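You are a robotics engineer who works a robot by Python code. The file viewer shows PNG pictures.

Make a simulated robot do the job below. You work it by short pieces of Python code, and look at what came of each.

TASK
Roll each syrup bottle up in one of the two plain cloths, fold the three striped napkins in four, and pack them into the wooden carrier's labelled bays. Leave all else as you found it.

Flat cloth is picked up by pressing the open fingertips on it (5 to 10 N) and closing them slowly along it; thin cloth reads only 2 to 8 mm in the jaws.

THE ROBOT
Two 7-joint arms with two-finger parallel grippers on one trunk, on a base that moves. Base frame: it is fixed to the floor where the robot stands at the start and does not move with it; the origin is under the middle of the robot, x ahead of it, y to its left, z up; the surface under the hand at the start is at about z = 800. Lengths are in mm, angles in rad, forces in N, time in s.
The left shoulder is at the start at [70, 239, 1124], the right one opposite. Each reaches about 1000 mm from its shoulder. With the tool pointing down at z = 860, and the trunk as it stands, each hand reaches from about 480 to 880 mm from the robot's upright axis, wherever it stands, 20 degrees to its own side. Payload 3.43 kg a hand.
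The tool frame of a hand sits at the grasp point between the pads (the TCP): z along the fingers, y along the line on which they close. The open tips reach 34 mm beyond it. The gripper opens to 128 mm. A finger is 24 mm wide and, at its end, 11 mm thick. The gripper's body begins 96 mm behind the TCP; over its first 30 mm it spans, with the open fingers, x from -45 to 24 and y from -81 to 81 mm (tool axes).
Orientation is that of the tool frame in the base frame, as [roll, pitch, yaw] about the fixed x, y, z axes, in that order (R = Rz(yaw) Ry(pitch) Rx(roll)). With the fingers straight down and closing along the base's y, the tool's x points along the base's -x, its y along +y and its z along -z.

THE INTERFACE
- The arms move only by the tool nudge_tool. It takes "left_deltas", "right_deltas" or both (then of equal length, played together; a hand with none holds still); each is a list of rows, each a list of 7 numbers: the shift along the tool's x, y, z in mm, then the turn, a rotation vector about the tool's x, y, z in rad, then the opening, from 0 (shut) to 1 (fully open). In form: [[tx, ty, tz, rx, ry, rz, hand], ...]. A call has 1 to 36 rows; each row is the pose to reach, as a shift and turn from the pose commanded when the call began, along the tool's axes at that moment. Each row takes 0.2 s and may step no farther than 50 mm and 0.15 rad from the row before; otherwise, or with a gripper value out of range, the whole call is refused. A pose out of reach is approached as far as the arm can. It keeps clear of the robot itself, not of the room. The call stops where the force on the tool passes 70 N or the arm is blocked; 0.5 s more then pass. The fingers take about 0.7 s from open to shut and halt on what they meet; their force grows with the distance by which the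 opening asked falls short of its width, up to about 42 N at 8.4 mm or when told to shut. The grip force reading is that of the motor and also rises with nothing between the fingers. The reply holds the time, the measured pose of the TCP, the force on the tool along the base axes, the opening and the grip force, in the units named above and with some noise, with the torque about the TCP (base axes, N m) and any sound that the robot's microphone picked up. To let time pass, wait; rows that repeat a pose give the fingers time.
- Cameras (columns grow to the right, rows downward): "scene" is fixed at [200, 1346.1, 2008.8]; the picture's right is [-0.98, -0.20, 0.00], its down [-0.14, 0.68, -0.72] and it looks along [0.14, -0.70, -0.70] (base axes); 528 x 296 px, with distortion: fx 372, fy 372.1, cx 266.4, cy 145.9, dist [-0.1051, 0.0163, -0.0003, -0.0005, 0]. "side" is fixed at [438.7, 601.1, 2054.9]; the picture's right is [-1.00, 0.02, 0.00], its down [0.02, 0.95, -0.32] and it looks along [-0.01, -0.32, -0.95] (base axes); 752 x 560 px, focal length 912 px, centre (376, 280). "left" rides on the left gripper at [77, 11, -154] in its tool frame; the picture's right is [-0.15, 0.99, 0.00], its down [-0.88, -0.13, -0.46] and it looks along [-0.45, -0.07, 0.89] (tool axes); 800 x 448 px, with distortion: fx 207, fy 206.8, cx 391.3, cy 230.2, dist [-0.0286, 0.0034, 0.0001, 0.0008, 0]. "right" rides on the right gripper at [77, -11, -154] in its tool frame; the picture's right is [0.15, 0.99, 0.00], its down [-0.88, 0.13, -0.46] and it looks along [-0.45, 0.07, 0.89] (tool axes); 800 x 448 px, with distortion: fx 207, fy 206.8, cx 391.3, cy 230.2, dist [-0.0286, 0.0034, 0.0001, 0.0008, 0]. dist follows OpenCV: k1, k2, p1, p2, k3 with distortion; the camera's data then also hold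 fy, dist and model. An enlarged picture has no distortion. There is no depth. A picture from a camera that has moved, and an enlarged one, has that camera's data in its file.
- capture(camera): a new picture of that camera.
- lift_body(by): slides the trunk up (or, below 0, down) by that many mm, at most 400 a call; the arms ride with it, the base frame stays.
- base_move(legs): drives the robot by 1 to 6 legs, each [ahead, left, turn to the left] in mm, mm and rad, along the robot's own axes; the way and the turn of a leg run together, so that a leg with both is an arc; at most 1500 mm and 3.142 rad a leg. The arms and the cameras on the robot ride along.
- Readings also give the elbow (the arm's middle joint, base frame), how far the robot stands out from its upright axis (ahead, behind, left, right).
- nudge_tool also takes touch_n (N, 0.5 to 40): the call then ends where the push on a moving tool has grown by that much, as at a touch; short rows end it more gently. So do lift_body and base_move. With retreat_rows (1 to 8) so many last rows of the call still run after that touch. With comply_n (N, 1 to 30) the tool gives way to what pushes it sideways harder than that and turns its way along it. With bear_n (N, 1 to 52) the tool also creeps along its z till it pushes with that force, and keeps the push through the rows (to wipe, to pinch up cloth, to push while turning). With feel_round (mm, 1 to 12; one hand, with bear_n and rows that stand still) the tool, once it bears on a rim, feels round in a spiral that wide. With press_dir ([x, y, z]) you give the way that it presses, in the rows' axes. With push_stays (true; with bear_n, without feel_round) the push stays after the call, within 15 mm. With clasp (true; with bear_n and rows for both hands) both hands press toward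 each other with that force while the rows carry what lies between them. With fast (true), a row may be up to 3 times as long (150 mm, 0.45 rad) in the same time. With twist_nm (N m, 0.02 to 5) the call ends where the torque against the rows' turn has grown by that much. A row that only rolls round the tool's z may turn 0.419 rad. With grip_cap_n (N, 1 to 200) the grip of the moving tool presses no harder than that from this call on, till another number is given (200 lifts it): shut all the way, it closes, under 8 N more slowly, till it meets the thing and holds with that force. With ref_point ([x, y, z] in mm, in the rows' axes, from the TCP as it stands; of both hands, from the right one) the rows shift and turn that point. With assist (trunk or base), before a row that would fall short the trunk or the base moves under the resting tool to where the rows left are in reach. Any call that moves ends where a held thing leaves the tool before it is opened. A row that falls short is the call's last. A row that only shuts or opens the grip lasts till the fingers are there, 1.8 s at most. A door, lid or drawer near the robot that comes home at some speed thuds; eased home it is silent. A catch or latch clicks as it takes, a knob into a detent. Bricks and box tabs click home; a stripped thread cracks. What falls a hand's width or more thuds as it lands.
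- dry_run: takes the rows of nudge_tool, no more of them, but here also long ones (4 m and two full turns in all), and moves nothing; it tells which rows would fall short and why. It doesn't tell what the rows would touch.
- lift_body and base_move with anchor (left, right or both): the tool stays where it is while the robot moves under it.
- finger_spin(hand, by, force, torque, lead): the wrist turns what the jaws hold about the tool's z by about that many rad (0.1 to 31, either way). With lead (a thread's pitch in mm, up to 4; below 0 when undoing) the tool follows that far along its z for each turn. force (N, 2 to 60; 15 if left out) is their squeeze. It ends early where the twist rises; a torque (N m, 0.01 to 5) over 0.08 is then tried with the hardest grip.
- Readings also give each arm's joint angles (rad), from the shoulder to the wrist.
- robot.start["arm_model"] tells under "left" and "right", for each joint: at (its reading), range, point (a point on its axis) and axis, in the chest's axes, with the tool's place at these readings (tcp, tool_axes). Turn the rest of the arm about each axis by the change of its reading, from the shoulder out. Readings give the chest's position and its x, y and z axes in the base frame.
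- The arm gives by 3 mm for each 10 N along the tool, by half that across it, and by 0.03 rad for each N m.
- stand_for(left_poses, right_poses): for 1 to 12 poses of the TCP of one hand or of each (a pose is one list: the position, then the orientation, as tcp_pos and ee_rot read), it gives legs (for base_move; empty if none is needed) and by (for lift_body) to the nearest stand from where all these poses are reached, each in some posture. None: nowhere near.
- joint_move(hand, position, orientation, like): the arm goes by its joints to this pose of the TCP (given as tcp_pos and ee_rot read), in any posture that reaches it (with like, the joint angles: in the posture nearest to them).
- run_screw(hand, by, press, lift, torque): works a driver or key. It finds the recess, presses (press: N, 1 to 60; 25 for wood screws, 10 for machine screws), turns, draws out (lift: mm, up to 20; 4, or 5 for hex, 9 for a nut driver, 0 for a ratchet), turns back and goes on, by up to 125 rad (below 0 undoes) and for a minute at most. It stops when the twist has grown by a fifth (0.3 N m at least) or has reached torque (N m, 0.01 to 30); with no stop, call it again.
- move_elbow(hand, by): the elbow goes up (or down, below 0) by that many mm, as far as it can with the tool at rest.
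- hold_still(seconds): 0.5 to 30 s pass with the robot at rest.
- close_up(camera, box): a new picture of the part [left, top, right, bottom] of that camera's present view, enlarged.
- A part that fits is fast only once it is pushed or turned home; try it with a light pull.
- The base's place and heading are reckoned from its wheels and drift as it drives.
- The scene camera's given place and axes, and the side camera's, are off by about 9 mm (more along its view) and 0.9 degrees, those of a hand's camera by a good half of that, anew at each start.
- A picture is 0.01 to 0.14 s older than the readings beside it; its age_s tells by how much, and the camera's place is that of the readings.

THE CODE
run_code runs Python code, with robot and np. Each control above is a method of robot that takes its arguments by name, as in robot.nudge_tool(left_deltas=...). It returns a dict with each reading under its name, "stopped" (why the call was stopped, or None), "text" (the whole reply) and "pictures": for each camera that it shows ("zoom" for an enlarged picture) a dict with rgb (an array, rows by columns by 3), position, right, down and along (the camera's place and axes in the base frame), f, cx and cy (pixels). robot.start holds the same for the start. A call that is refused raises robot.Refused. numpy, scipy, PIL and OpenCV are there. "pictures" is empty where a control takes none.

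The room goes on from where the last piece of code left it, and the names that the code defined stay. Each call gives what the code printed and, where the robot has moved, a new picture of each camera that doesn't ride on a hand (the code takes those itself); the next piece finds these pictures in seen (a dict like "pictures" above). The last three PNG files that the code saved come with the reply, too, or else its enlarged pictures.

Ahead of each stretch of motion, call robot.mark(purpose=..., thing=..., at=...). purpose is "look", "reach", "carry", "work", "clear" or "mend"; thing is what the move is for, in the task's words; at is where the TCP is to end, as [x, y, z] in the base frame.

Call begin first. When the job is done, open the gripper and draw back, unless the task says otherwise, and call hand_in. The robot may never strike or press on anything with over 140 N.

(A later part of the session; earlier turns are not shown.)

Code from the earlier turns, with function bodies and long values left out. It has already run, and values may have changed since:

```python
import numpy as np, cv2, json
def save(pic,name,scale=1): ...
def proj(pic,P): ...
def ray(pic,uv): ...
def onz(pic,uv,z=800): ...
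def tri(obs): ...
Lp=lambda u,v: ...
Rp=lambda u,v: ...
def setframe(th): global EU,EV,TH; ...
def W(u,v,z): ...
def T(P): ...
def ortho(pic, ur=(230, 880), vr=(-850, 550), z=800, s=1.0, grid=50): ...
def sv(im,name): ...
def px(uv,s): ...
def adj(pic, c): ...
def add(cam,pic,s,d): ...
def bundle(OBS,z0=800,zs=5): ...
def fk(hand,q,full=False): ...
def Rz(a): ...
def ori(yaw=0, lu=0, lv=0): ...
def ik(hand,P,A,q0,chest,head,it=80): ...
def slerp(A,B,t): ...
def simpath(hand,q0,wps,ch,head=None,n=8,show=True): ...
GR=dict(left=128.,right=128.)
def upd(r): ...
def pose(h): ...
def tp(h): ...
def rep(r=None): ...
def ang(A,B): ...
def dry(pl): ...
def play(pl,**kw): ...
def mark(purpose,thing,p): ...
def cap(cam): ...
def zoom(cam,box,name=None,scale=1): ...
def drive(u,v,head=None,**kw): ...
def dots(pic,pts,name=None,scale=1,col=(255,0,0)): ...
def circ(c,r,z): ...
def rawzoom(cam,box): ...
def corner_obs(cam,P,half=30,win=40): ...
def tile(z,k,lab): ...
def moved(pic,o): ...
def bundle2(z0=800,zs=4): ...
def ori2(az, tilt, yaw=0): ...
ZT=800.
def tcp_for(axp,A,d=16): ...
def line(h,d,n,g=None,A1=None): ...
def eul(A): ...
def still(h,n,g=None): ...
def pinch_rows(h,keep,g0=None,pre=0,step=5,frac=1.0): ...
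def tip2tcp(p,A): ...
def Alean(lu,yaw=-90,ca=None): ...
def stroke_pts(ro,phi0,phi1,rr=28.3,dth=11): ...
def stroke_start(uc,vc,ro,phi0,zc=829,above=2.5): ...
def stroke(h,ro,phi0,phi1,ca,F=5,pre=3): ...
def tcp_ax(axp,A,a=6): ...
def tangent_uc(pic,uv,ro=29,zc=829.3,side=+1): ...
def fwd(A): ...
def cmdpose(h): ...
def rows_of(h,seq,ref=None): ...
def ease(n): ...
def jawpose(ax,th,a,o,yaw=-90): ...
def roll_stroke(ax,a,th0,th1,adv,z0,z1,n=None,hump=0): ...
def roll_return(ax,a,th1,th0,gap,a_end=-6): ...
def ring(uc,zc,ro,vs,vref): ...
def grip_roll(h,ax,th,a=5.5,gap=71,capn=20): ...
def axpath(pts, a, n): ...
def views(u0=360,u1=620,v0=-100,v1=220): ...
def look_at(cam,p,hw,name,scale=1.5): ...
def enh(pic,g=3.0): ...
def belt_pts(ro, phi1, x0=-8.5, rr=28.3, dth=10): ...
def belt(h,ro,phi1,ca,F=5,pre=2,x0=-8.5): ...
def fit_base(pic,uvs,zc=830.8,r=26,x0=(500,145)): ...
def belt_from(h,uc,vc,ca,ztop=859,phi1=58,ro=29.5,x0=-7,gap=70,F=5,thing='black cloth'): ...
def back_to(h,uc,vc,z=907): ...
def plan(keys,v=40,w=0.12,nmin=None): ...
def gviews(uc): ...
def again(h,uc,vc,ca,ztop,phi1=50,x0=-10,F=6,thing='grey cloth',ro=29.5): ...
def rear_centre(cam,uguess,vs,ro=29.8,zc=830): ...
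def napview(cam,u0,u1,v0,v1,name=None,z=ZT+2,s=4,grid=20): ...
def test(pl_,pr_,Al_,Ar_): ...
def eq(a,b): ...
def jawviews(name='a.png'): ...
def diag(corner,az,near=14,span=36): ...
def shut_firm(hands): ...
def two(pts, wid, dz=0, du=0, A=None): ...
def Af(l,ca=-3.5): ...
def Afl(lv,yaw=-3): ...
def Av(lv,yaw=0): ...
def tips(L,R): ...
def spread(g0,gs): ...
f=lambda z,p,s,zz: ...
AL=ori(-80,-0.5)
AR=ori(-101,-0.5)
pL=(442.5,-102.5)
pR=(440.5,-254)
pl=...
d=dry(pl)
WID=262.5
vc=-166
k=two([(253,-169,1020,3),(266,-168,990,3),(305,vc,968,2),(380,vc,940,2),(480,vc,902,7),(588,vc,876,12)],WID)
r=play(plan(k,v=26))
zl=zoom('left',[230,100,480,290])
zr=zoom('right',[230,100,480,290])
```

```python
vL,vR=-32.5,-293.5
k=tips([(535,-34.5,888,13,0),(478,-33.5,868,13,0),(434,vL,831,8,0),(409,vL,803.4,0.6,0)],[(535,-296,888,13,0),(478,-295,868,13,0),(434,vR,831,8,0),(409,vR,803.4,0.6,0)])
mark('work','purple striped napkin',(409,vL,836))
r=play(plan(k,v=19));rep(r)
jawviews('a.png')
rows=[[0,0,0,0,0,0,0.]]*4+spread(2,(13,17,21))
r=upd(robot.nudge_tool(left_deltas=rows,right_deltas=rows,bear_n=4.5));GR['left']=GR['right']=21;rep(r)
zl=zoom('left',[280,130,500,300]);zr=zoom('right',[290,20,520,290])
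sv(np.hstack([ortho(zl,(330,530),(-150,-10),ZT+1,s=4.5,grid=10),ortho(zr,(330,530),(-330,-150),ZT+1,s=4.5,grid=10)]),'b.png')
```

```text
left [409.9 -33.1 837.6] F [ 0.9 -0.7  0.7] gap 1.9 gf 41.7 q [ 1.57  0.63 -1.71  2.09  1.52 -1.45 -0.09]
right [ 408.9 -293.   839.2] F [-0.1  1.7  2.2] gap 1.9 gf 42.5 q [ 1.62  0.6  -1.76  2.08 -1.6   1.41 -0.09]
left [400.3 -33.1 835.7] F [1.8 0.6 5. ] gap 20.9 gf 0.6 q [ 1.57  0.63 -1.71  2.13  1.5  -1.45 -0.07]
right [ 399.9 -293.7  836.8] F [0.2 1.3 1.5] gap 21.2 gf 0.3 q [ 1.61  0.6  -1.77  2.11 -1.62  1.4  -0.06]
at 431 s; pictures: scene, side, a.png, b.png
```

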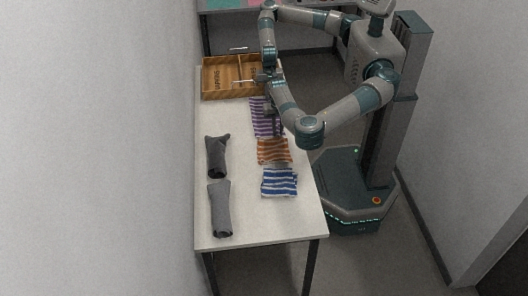

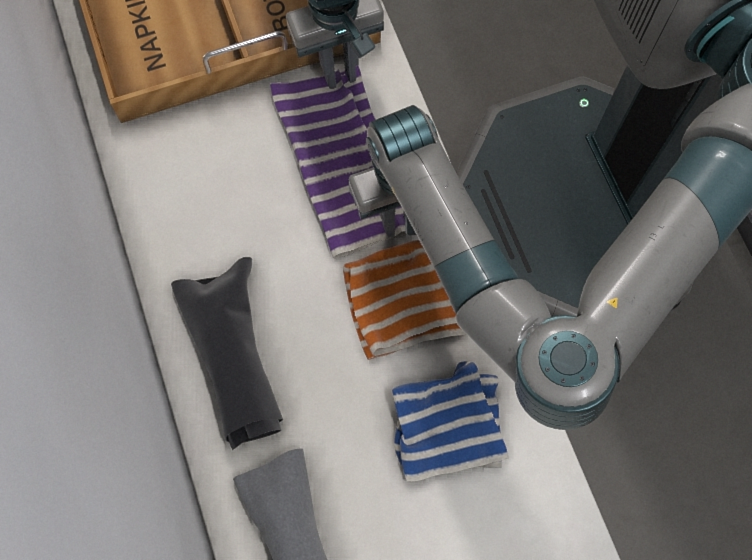

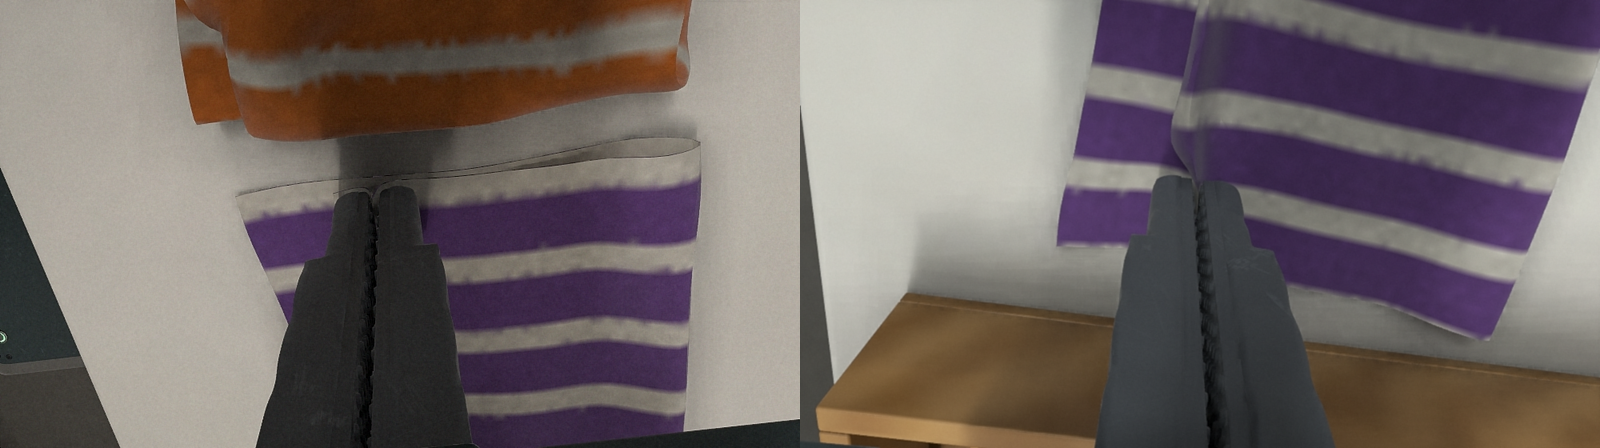

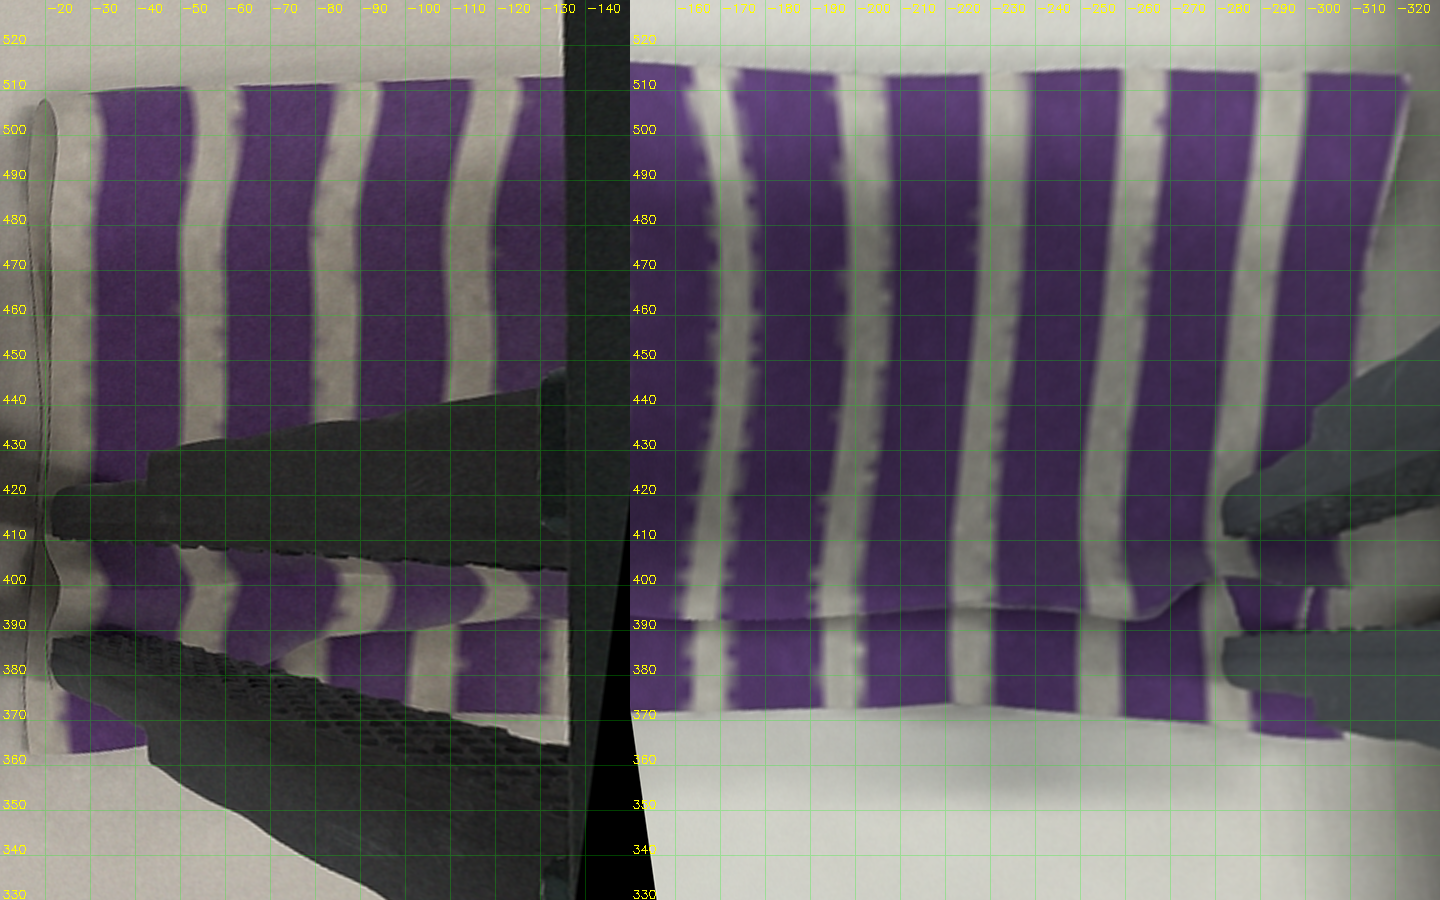

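```python
rows=spread(21,(21,21,25,29,33,37,41))
r=upd(robot.nudge_tool(left_deltas=rows,right_deltas=rows,bear_n=5));GR['left']=41;GR['right']=41;rep(r)
zl=zoom('left',[280,130,500,300]);zr=zoom('right',[290,20,520,290])
sv(np.hstack([ortho(zl,(330,530),(-150,-10),ZT+1,s=4.5,grid=10),ortho(zr,(330,530),(-330,-150),ZT+1,s=4.5,grid=10)]),'b.png')
look_at('scene',(430,-170,810),45,'c.png')
napview('side',330,550,-340,10,'a.png',s=3.5,grid=20)
```

```text
left [390.2 -33.  835.6] F [0.4 0.1 4.5] gap 40.7 gf 0.1 q [ 1.57  0.64 -1.71  2.16  1.49 -1.45 -0.04]
right [ 389.9 -292.6  836.1] F [0.3 0.4 4. ] gap 38.7 gf 0.2 q [ 1.61  0.6  -1.77  2.14 -1.63  1.41 -0.03]
at 434 s; pictures: scene, side, b.png, c.png, a.png
```

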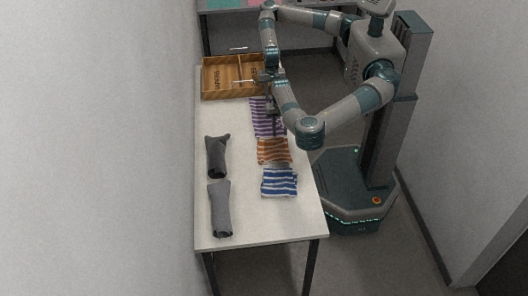

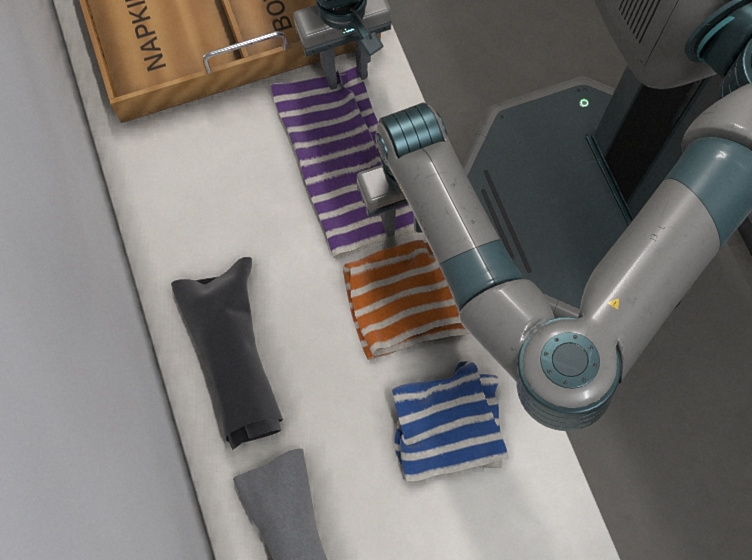

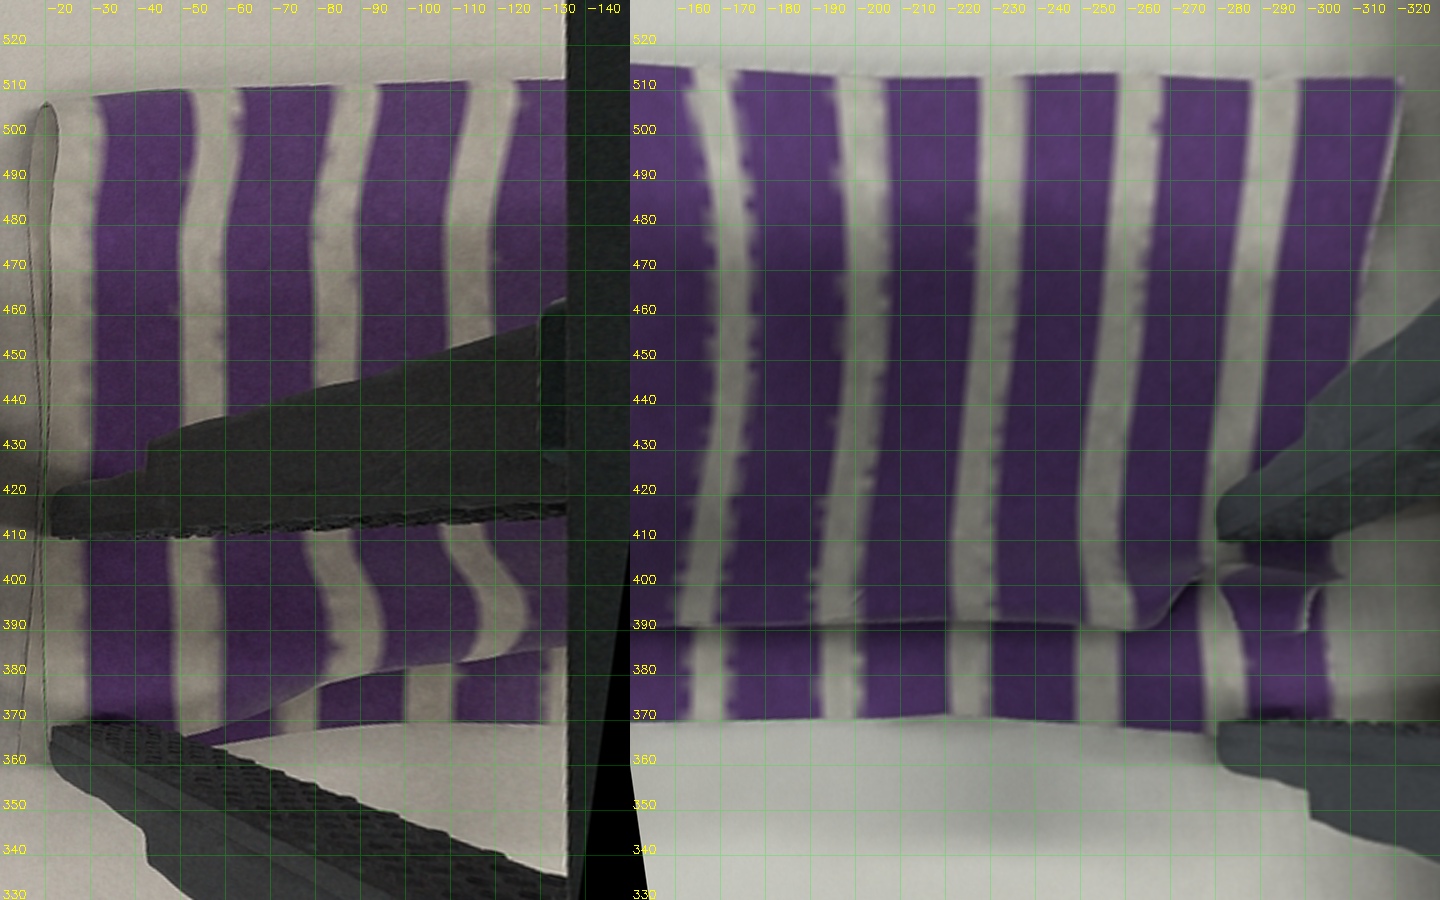

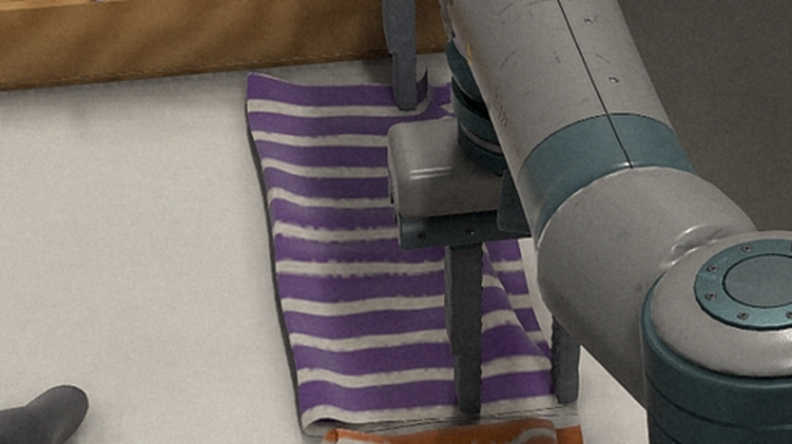

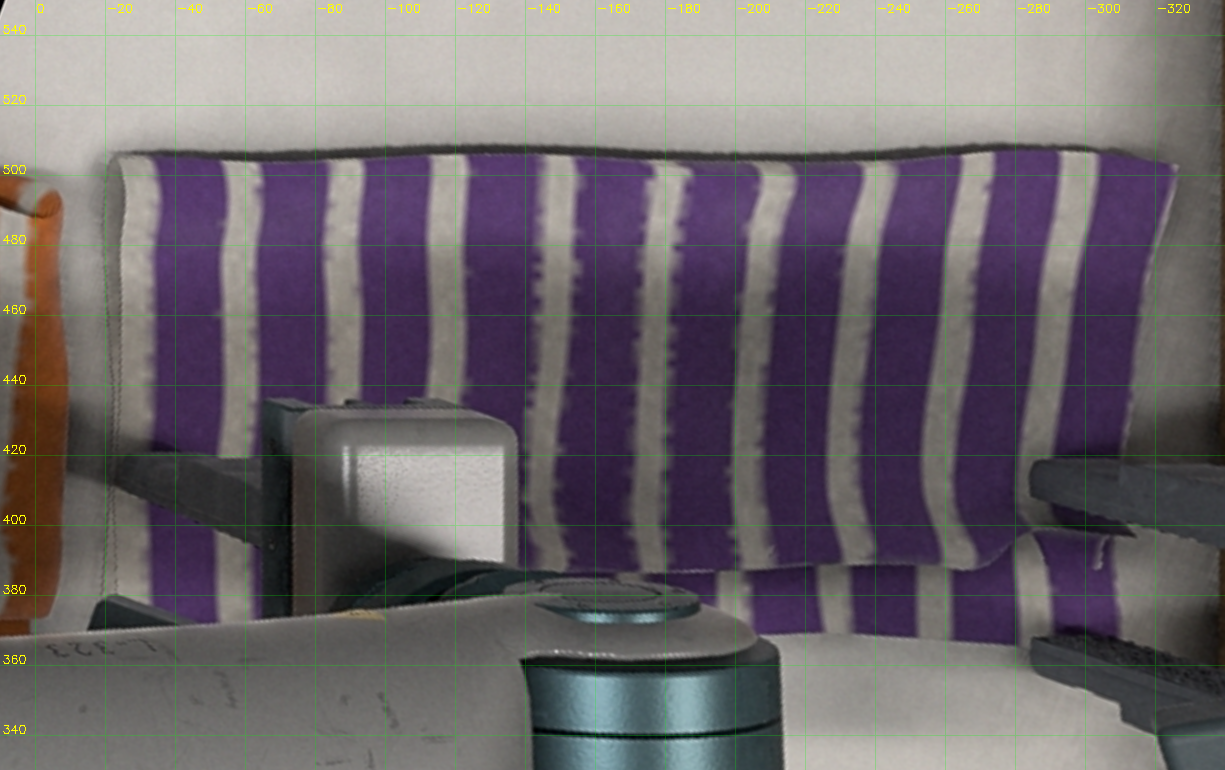

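```python
mark('mend','purple striped napkin',(388,-301,835))
A=ori(-90,-0.1)
r=play(plan({'right':[((391,-292.5,850),A,38),((401,-292,862),A,17),((404,-291.5,850),A,13),((404,-291.5,835.6),A,13)]},v=11));rep(r)
zr=zoom('right',[330,150,470,270],'a.png')
gs=(13,13,13,13,17,21,25,29,33,37,41,44,44)
xs=(0,0,0,0,0,-.5,-1,-2,-3.5,-5,-7,-9,-10)
rows=[[x,-(g-13)/2,0,0,0,0,g/128] for g,x in zip(gs,xs)]
r=upd(robot.nudge_tool(right_deltas=rows,bear_n=7));GR['right']=44;rep(r)
zl=zoom('left',[280,130,500,300]);zr=zoom('right',[290,20,520,290])
sv(np.hstack([ortho(zl,(330,530),(-150,-10),ZT+1,s=4.5,grid=10),ortho(zr,(330,530),(-330,-150),ZT+1,s=4.5,grid=10)]),'b.png')
```

```text
left [390.1 -33.  835.6] F [ 0.8 -0.2  4. ] gap 40.7 gf 0.1 q [ 1.57  0.64 -1.71  2.16  1.49 -1.45 -0.04]
right [ 403.8 -291.9  836.4] F [0.  0.3 5.1] gap 12.7 gf 0.0 q [ 1.61  0.6  -1.76  2.11 -1.63  1.41 -0.06]
left [389.8 -33.2 835.6] F [ 0.6 -0.8  3.7] gap 40.7 gf 0.1 q [ 1.57  0.64 -1.71  2.16  1.49 -1.45 -0.04]
right [ 388.5 -299.9  835.7] F [0.7 3.6 7.5] gap 44.1 gf 0.1 q [ 1.6   0.63 -1.76  2.16 -1.65  1.41 -0.04]
at 438 s; pictures: scene, side, a.png, b.png
```

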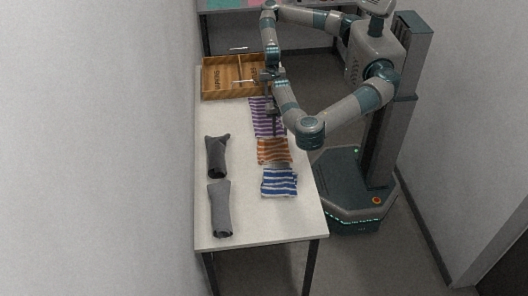

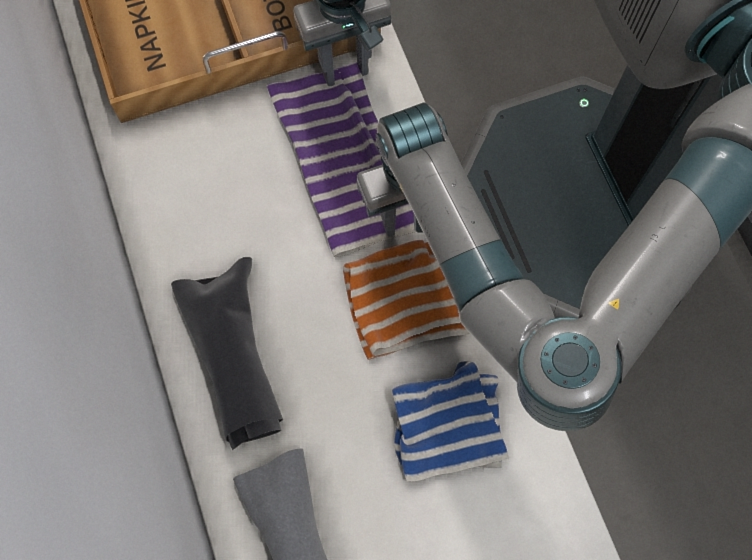

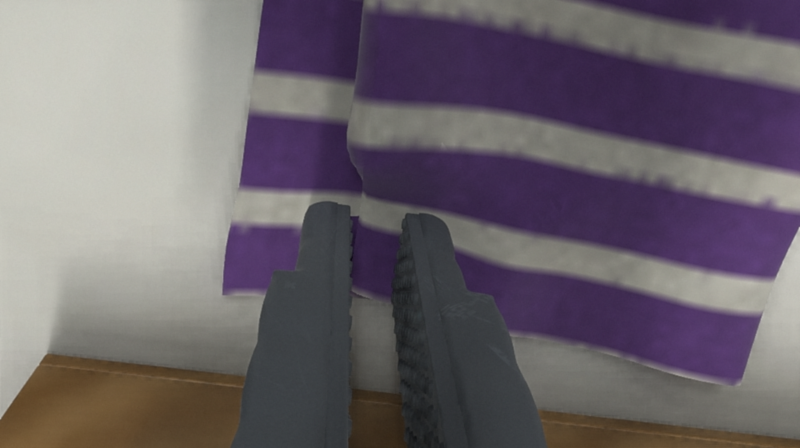

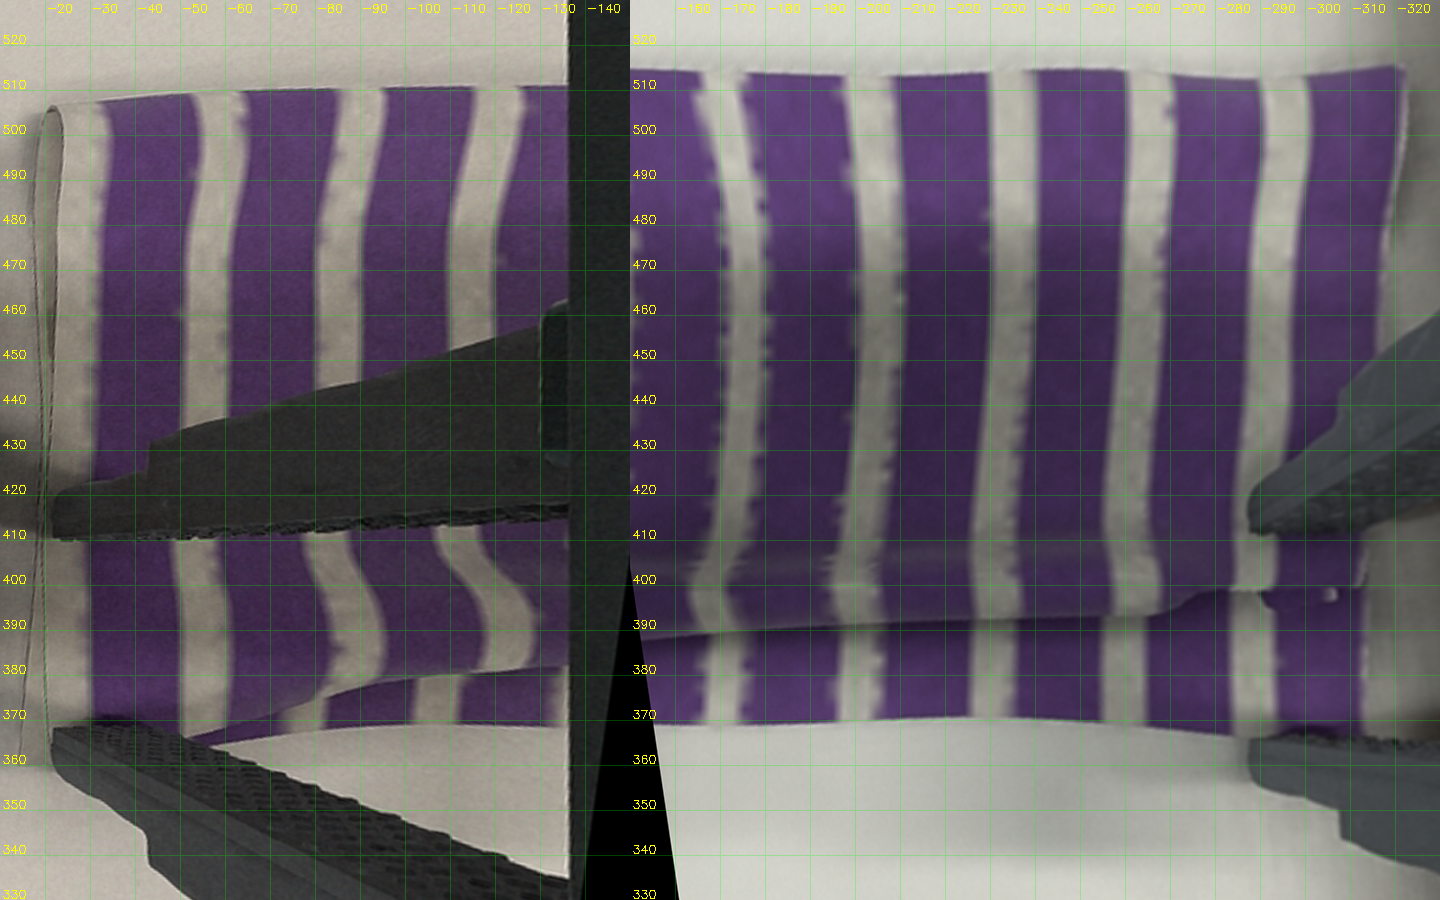

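```python
A=ori(-90,-0.4)
r=play(plan({'right':[((391,-299.5,848),A,47),((404,-298,850),A,53),((404,-297,836),A,53)]},v=9));rep(r)
gs=(53,53,53,53,57,61,65,69,73)
rows=[[0,(g-53)/2,0,0,0,0,g/128] for g in gs]
r=upd(robot.nudge_tool(right_deltas=rows,bear_n=8));GR['right']=73;rep(r)
zr=zoom('right',[290,20,520,290])
sv(ortho(zr,(330,530),(-330,-150),ZT+1,s=4.5,grid=10),'b.png')
look_at('side',(410,-270,805),45,'a.png',1.2)
```

```text
left [389.8 -33.1 835.6] F [ 0.2 -0.2  3.5] gap 40.7 gf 0.0 q [ 1.57  0.64 -1.71  2.16  1.49 -1.45 -0.04]
right [ 403.9 -298.8  835.9] F [-0.3  1.3  2.3] gap 52.5 gf 0.0 q [ 1.6   0.61 -1.75  2.12 -1.64  1.42 -0.07]
left [389.7 -33.1 835.6] F [ 0.7 -0.1  3.7] gap 40.7 gf 0.0 q [ 1.57  0.64 -1.71  2.16  1.49 -1.45 -0.04]
right [ 412.7 -298.5  835.5] F [-2.1  1.3  7. ] gap 73.2 gf 0.1 q [ 1.6   0.61 -1.75  2.09 -1.64  1.42 -0.09]
at 443 s; pictures: scene, side, b.png, a.png
```

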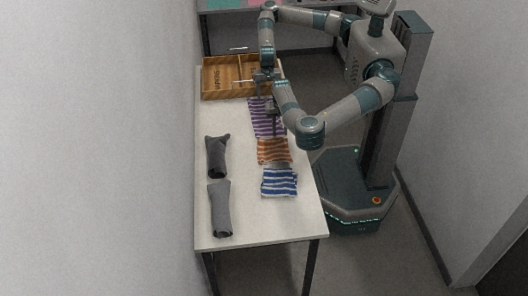

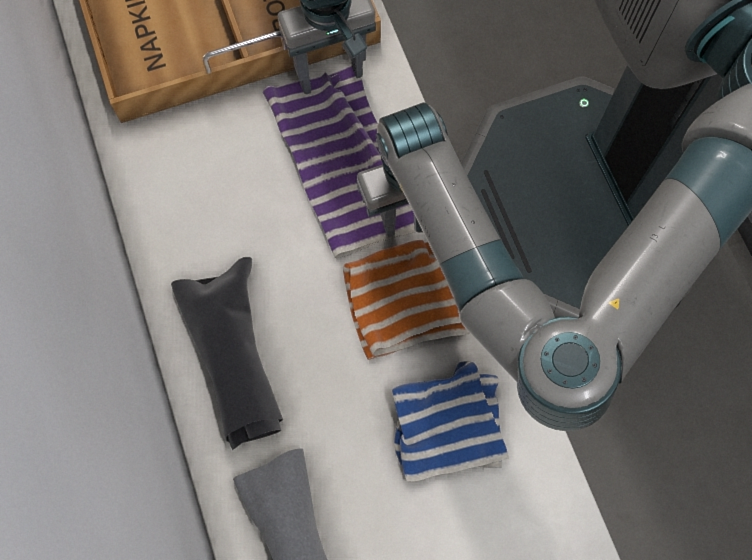

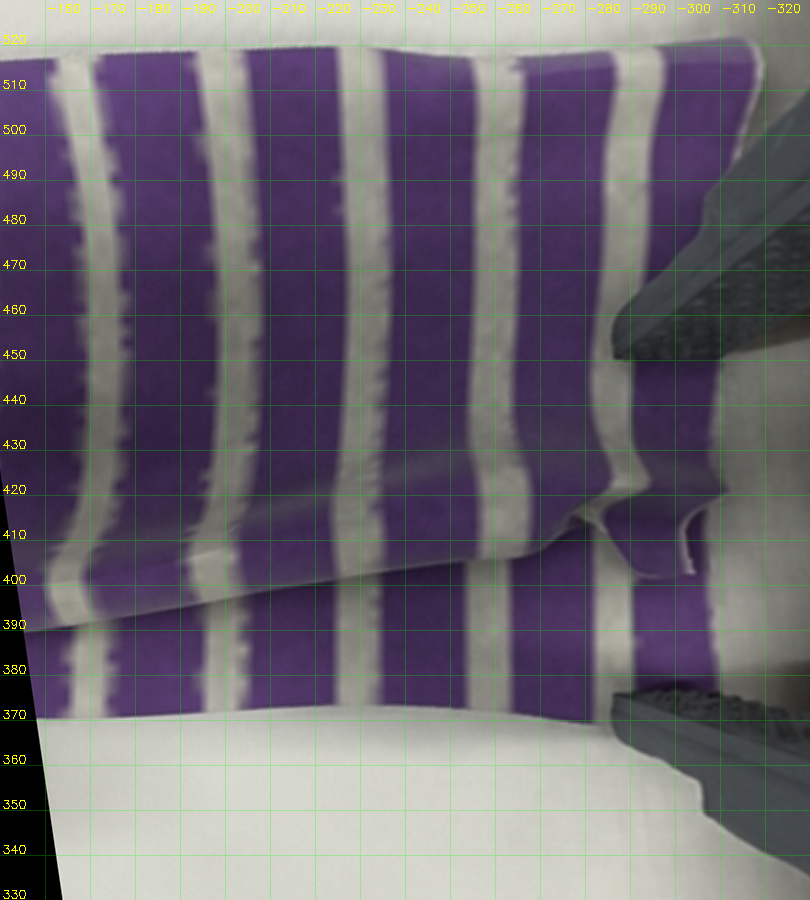

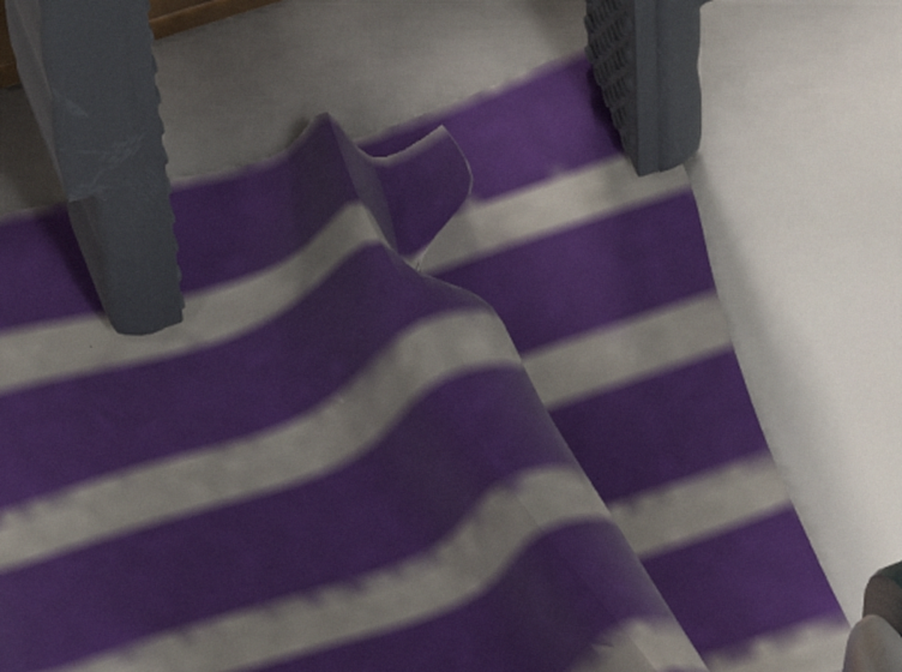

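```python
A=ori(-90)
r=play(plan({'right':[((413,-298,852),A,72),((418,-294,864),A,34),((419.5,-293,858),A,19),((419.5,-293,837),A,19)]},v=12))
zr=zoom('right',[330,150,470,270],'a.png')
r=play({'right':[(W(419,-293,836.8),A,13),(W(418.5,-293,836.8),A,0),(W(418.5,-293,836.8),A,0)]});rep(r)
zr=zoom('right',[330,150,470,270],'c.png')
```

```text
left [389.8 -33.1 835.6] F [ 0.  -0.2  3.5] gap 40.7 gf 0.0 q [ 1.57  0.64 -1.71  2.16  1.49 -1.45 -0.04]
right [ 418.4 -292.7  836.2] F [-0.5  0.8  2.5] gap 1.9 gf 42.1 q [ 1.59  0.59 -1.74  2.06 -1.63  1.43 -0.09]
at 446 s; pictures: scene, side, a.png, c.png
```

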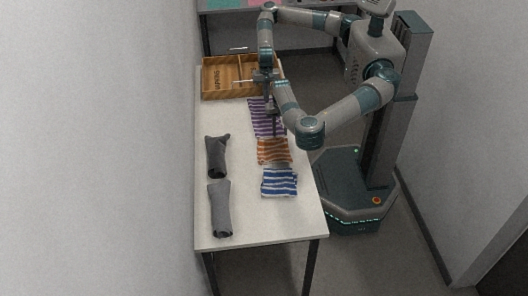

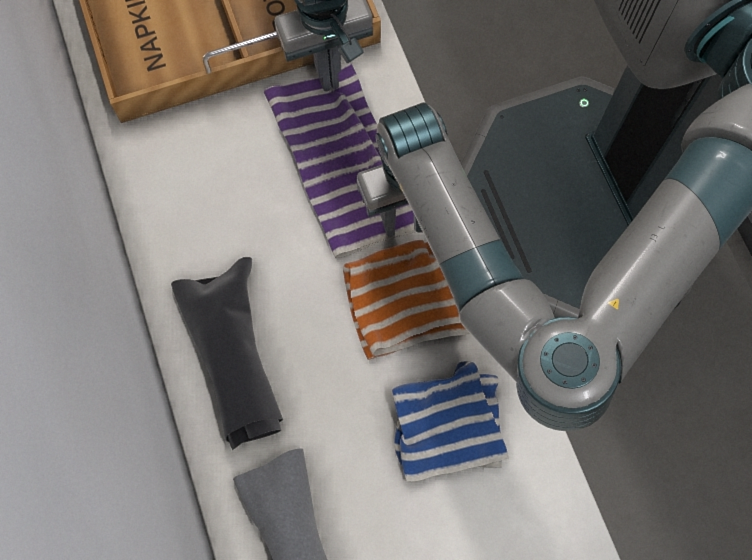

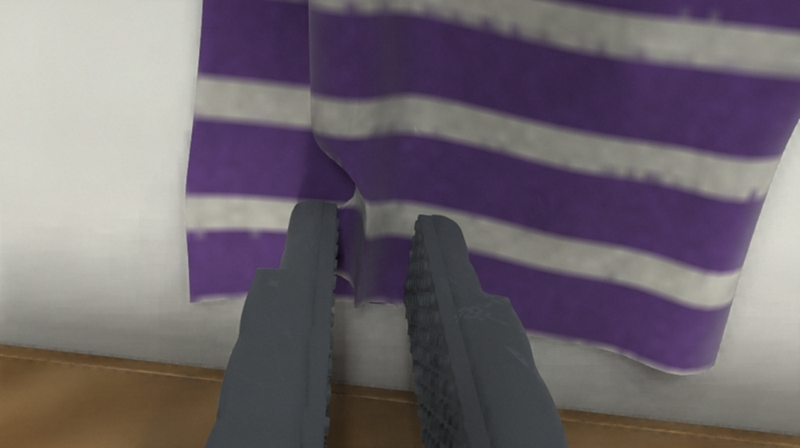

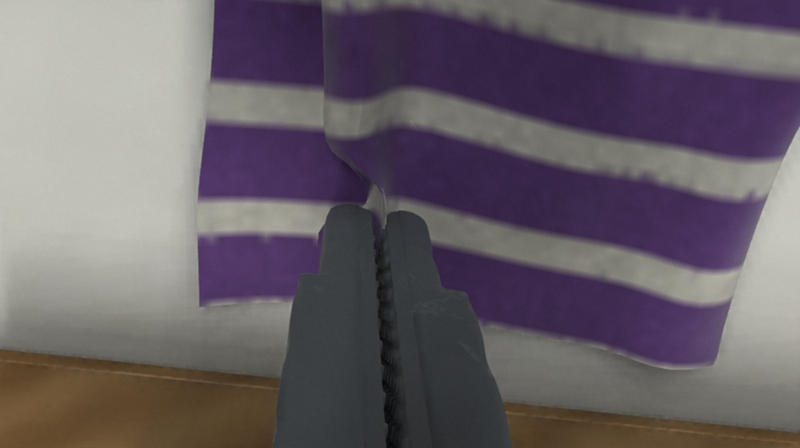

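```python
r=play(plan({'right':[((412,-294,862),ori(-90,5),0),((392,-297.5,882),ori(-90,12),0)]},v=11));rep(r)
zl=zoom('left',[280,130,500,300]);zr=zoom('right',[290,20,520,290],'c.png')
sv(np.hstack([ortho(zl,(330,530),(-150,-10),ZT+1,s=4.5,grid=10),ortho(zr,(330,530),(-330,-150),ZT+1,s=4.5,grid=10)]),'b.png')
look_at('side',(400,-220,820),80,'a.png',1.2)
```

```text
left [389.8 -33.3 835.6] F [ 0.  -0.9  4.3] gap 40.7 gf 0.1 q [ 1.57  0.64 -1.71  2.16  1.49 -1.45 -0.04]
right [ 392.3 -297.2  883. ] F [-0.2  2.   0.8] gap 1.9 gf 42.0 q [ 1.64  0.6  -1.68  2.   -1.34  1.52 -0.2 ]
at 448 s; pictures: scene, side, c.png, b.png, a.png
```

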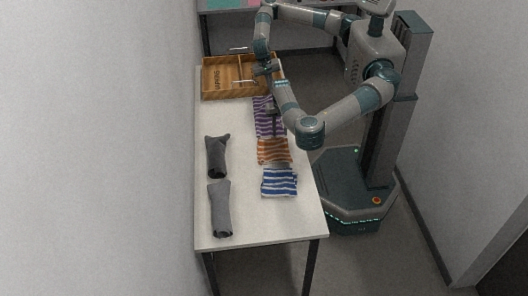

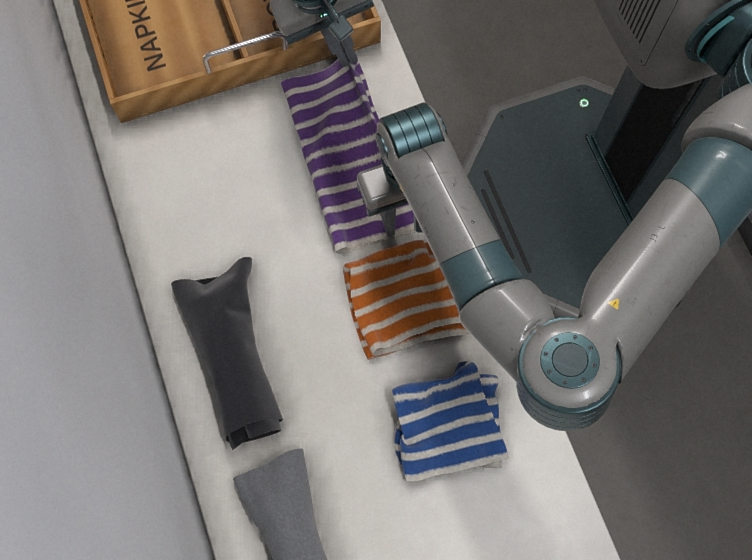

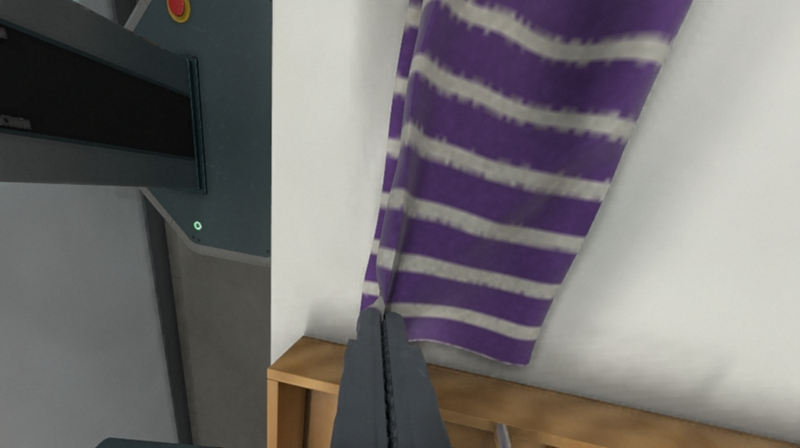

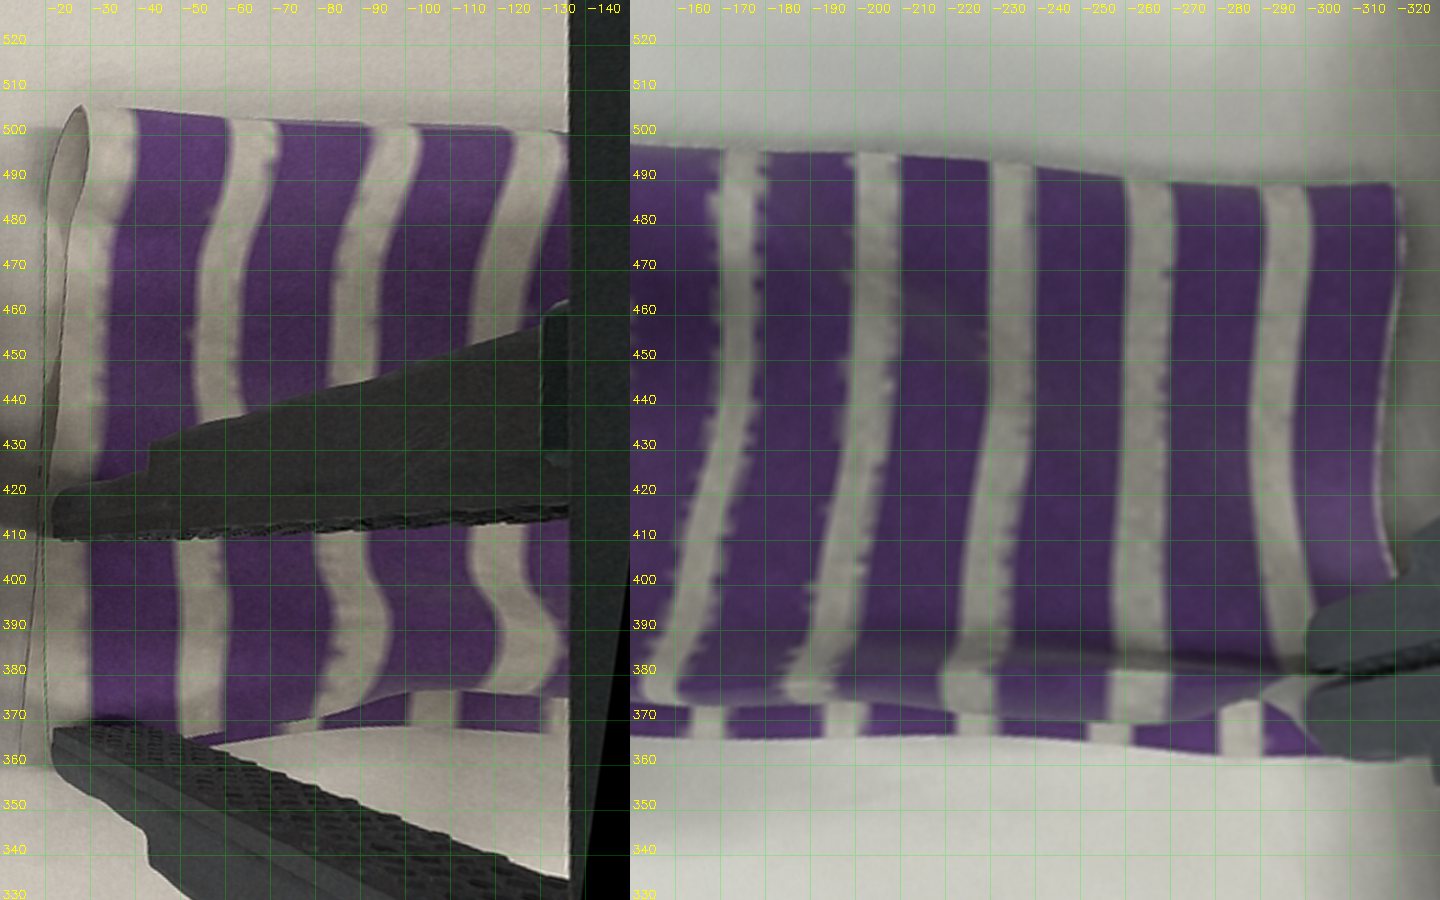

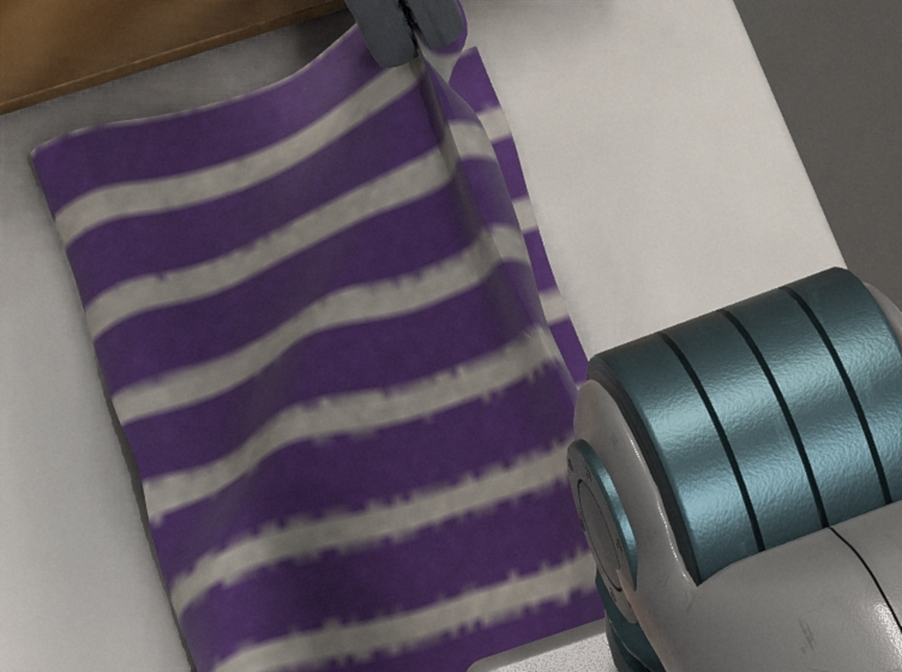

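```python
def tk(p,l): A=ori(-90,l);return (tip2tcp(p,A),A,0)
r=play(plan({'right':[tk((356,-299,842),14),tk((360,-300,822),10),tk((376,-300.5,808),4),tk((390,-300.5,802.8),-0.2)]},v=11));rep(r)
zr=zoom('right',[290,20,520,290])
sv(ortho(zr,(330,530),(-330,-150),ZT+1,s=4.5,grid=10),'b.png')
look_at('side',(400,-220,820),80,'a.png',1.2)
```

```text
left [389.5 -33.4 835.6] F [-0.9 -1.1  4.5] gap 40.7 gf 0.0 q [ 1.56  0.64 -1.72  2.16  1.49 -1.45 -0.04]
right [ 389.9 -300.9  836.6] F [-0.3  0.4  1. ] gap 1.9 gf 42.0 q [ 1.6   0.62 -1.75  2.16 -1.65  1.42 -0.04]
at 450 s; pictures: scene, side, b.png, a.png
```

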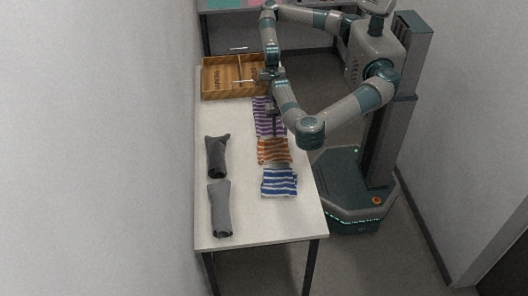

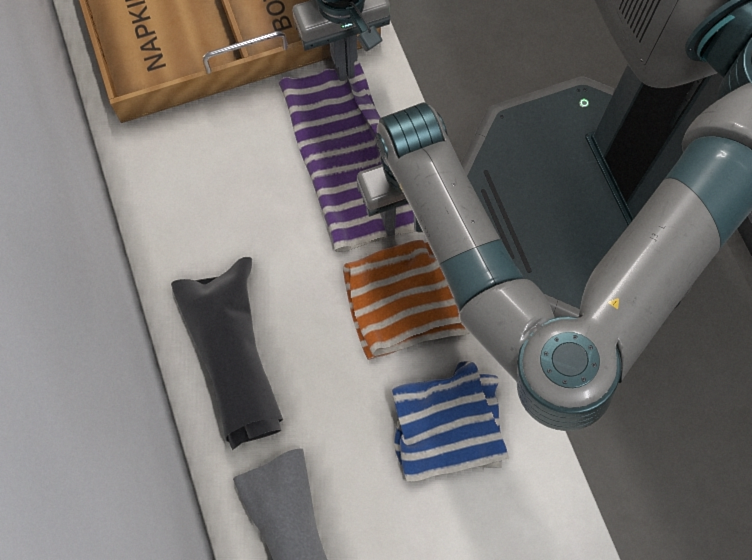

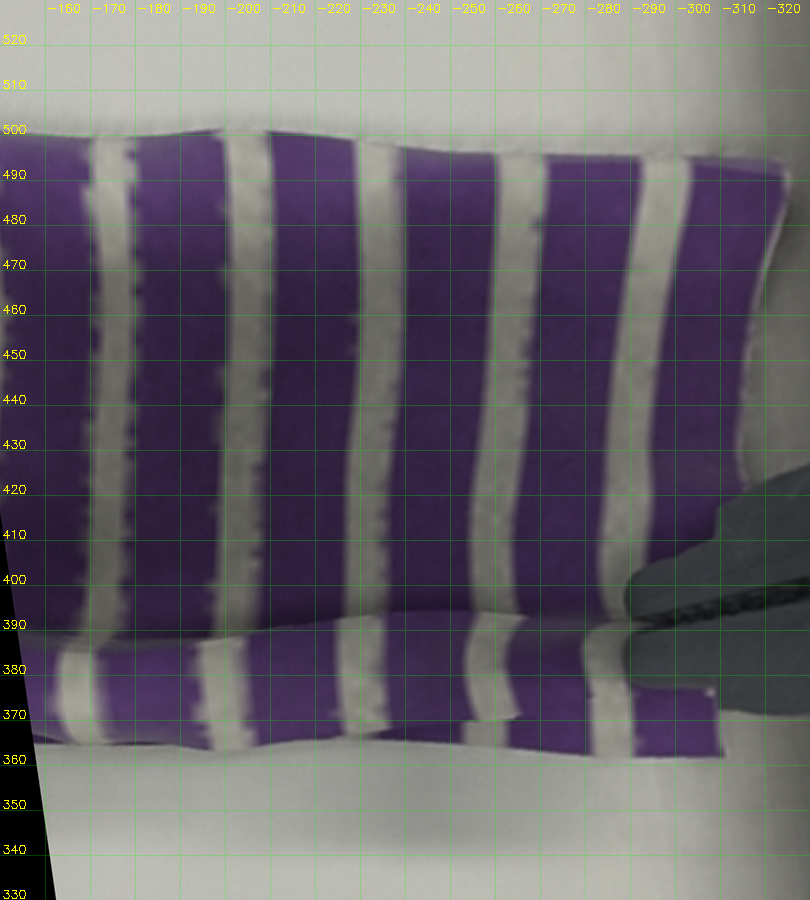

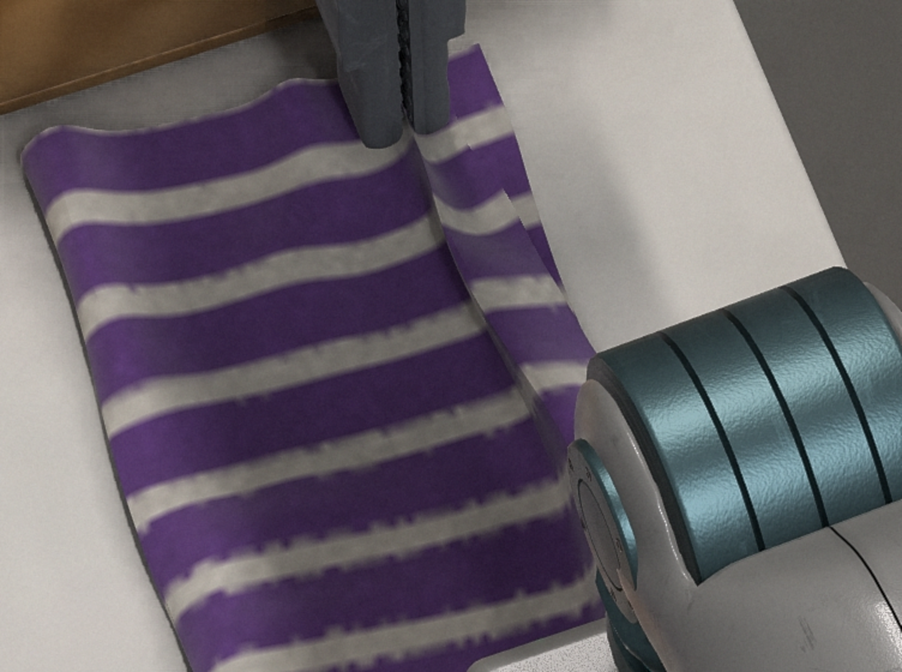

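```python
rows=[[0,0,0,0,0,0,0.]]*3+[[0,y,0,0,0,0,g/128] for g,y in ((13,-3),(18,-3.5),(23,-3.5),(27,-3))]
r=upd(robot.nudge_tool(right_deltas=rows,bear_n=5));GR['right']=27;rep(r)
mark('reach','purple striped napkin',(432,-167,835))
A=ori(-2)
pl=plan({'left':[((391,-32,866),ori(-90),44),((440,70,950),ori(-90),60),((555,240,1010),ori(-90,-6),85),((595,320,1010),ori(-90,-10),92)],
 'right':[((388,-299,866),ori(-90),32),((402,-262,905),ori(-60),55),((426,-186,895),ori(-15),88),((432,-167,864),A,98)]},v=36,w=0.14)
r=play(pl);rep(r)
zr=zoom('right',[250,110,540,300])
sv(ortho(zr,(330,550),(-340,10),ZT+1,s=3.5,grid=20),'a.png')
napview('side',330,550,-340,10,'b.png',s=3.5,grid=20)
```

```text
left [389.6 -33.3 835.6] F [-0.5 -0.8  4.3] gap 40.7 gf 0.2 q [ 1.56  0.64 -1.72  2.16  1.49 -1.45 -0.04]
right [ 386.9 -301.   835.9] F [0.7 0.6 4.8] gap 26.6 gf 0.1 q [ 1.59  0.62 -1.75  2.17 -1.66  1.42 -0.02]
left [ 595.6  319.2 1011.1] F [ 0.8 -0.7  0.1] gap 92.7 gf 0.0 q [ 1.8   0.99 -1.59  1.37  1.59 -1.61 -1.19]
right [ 431.3 -166.1  863.8] F [0.3 0.6 1.2] gap 97.7 gf 0.0 q [ 1.61  0.3  -1.68  1.88 -1.57  1.47 -1.54]
at 457 s; pictures: scene, side, a.png, b.png
```

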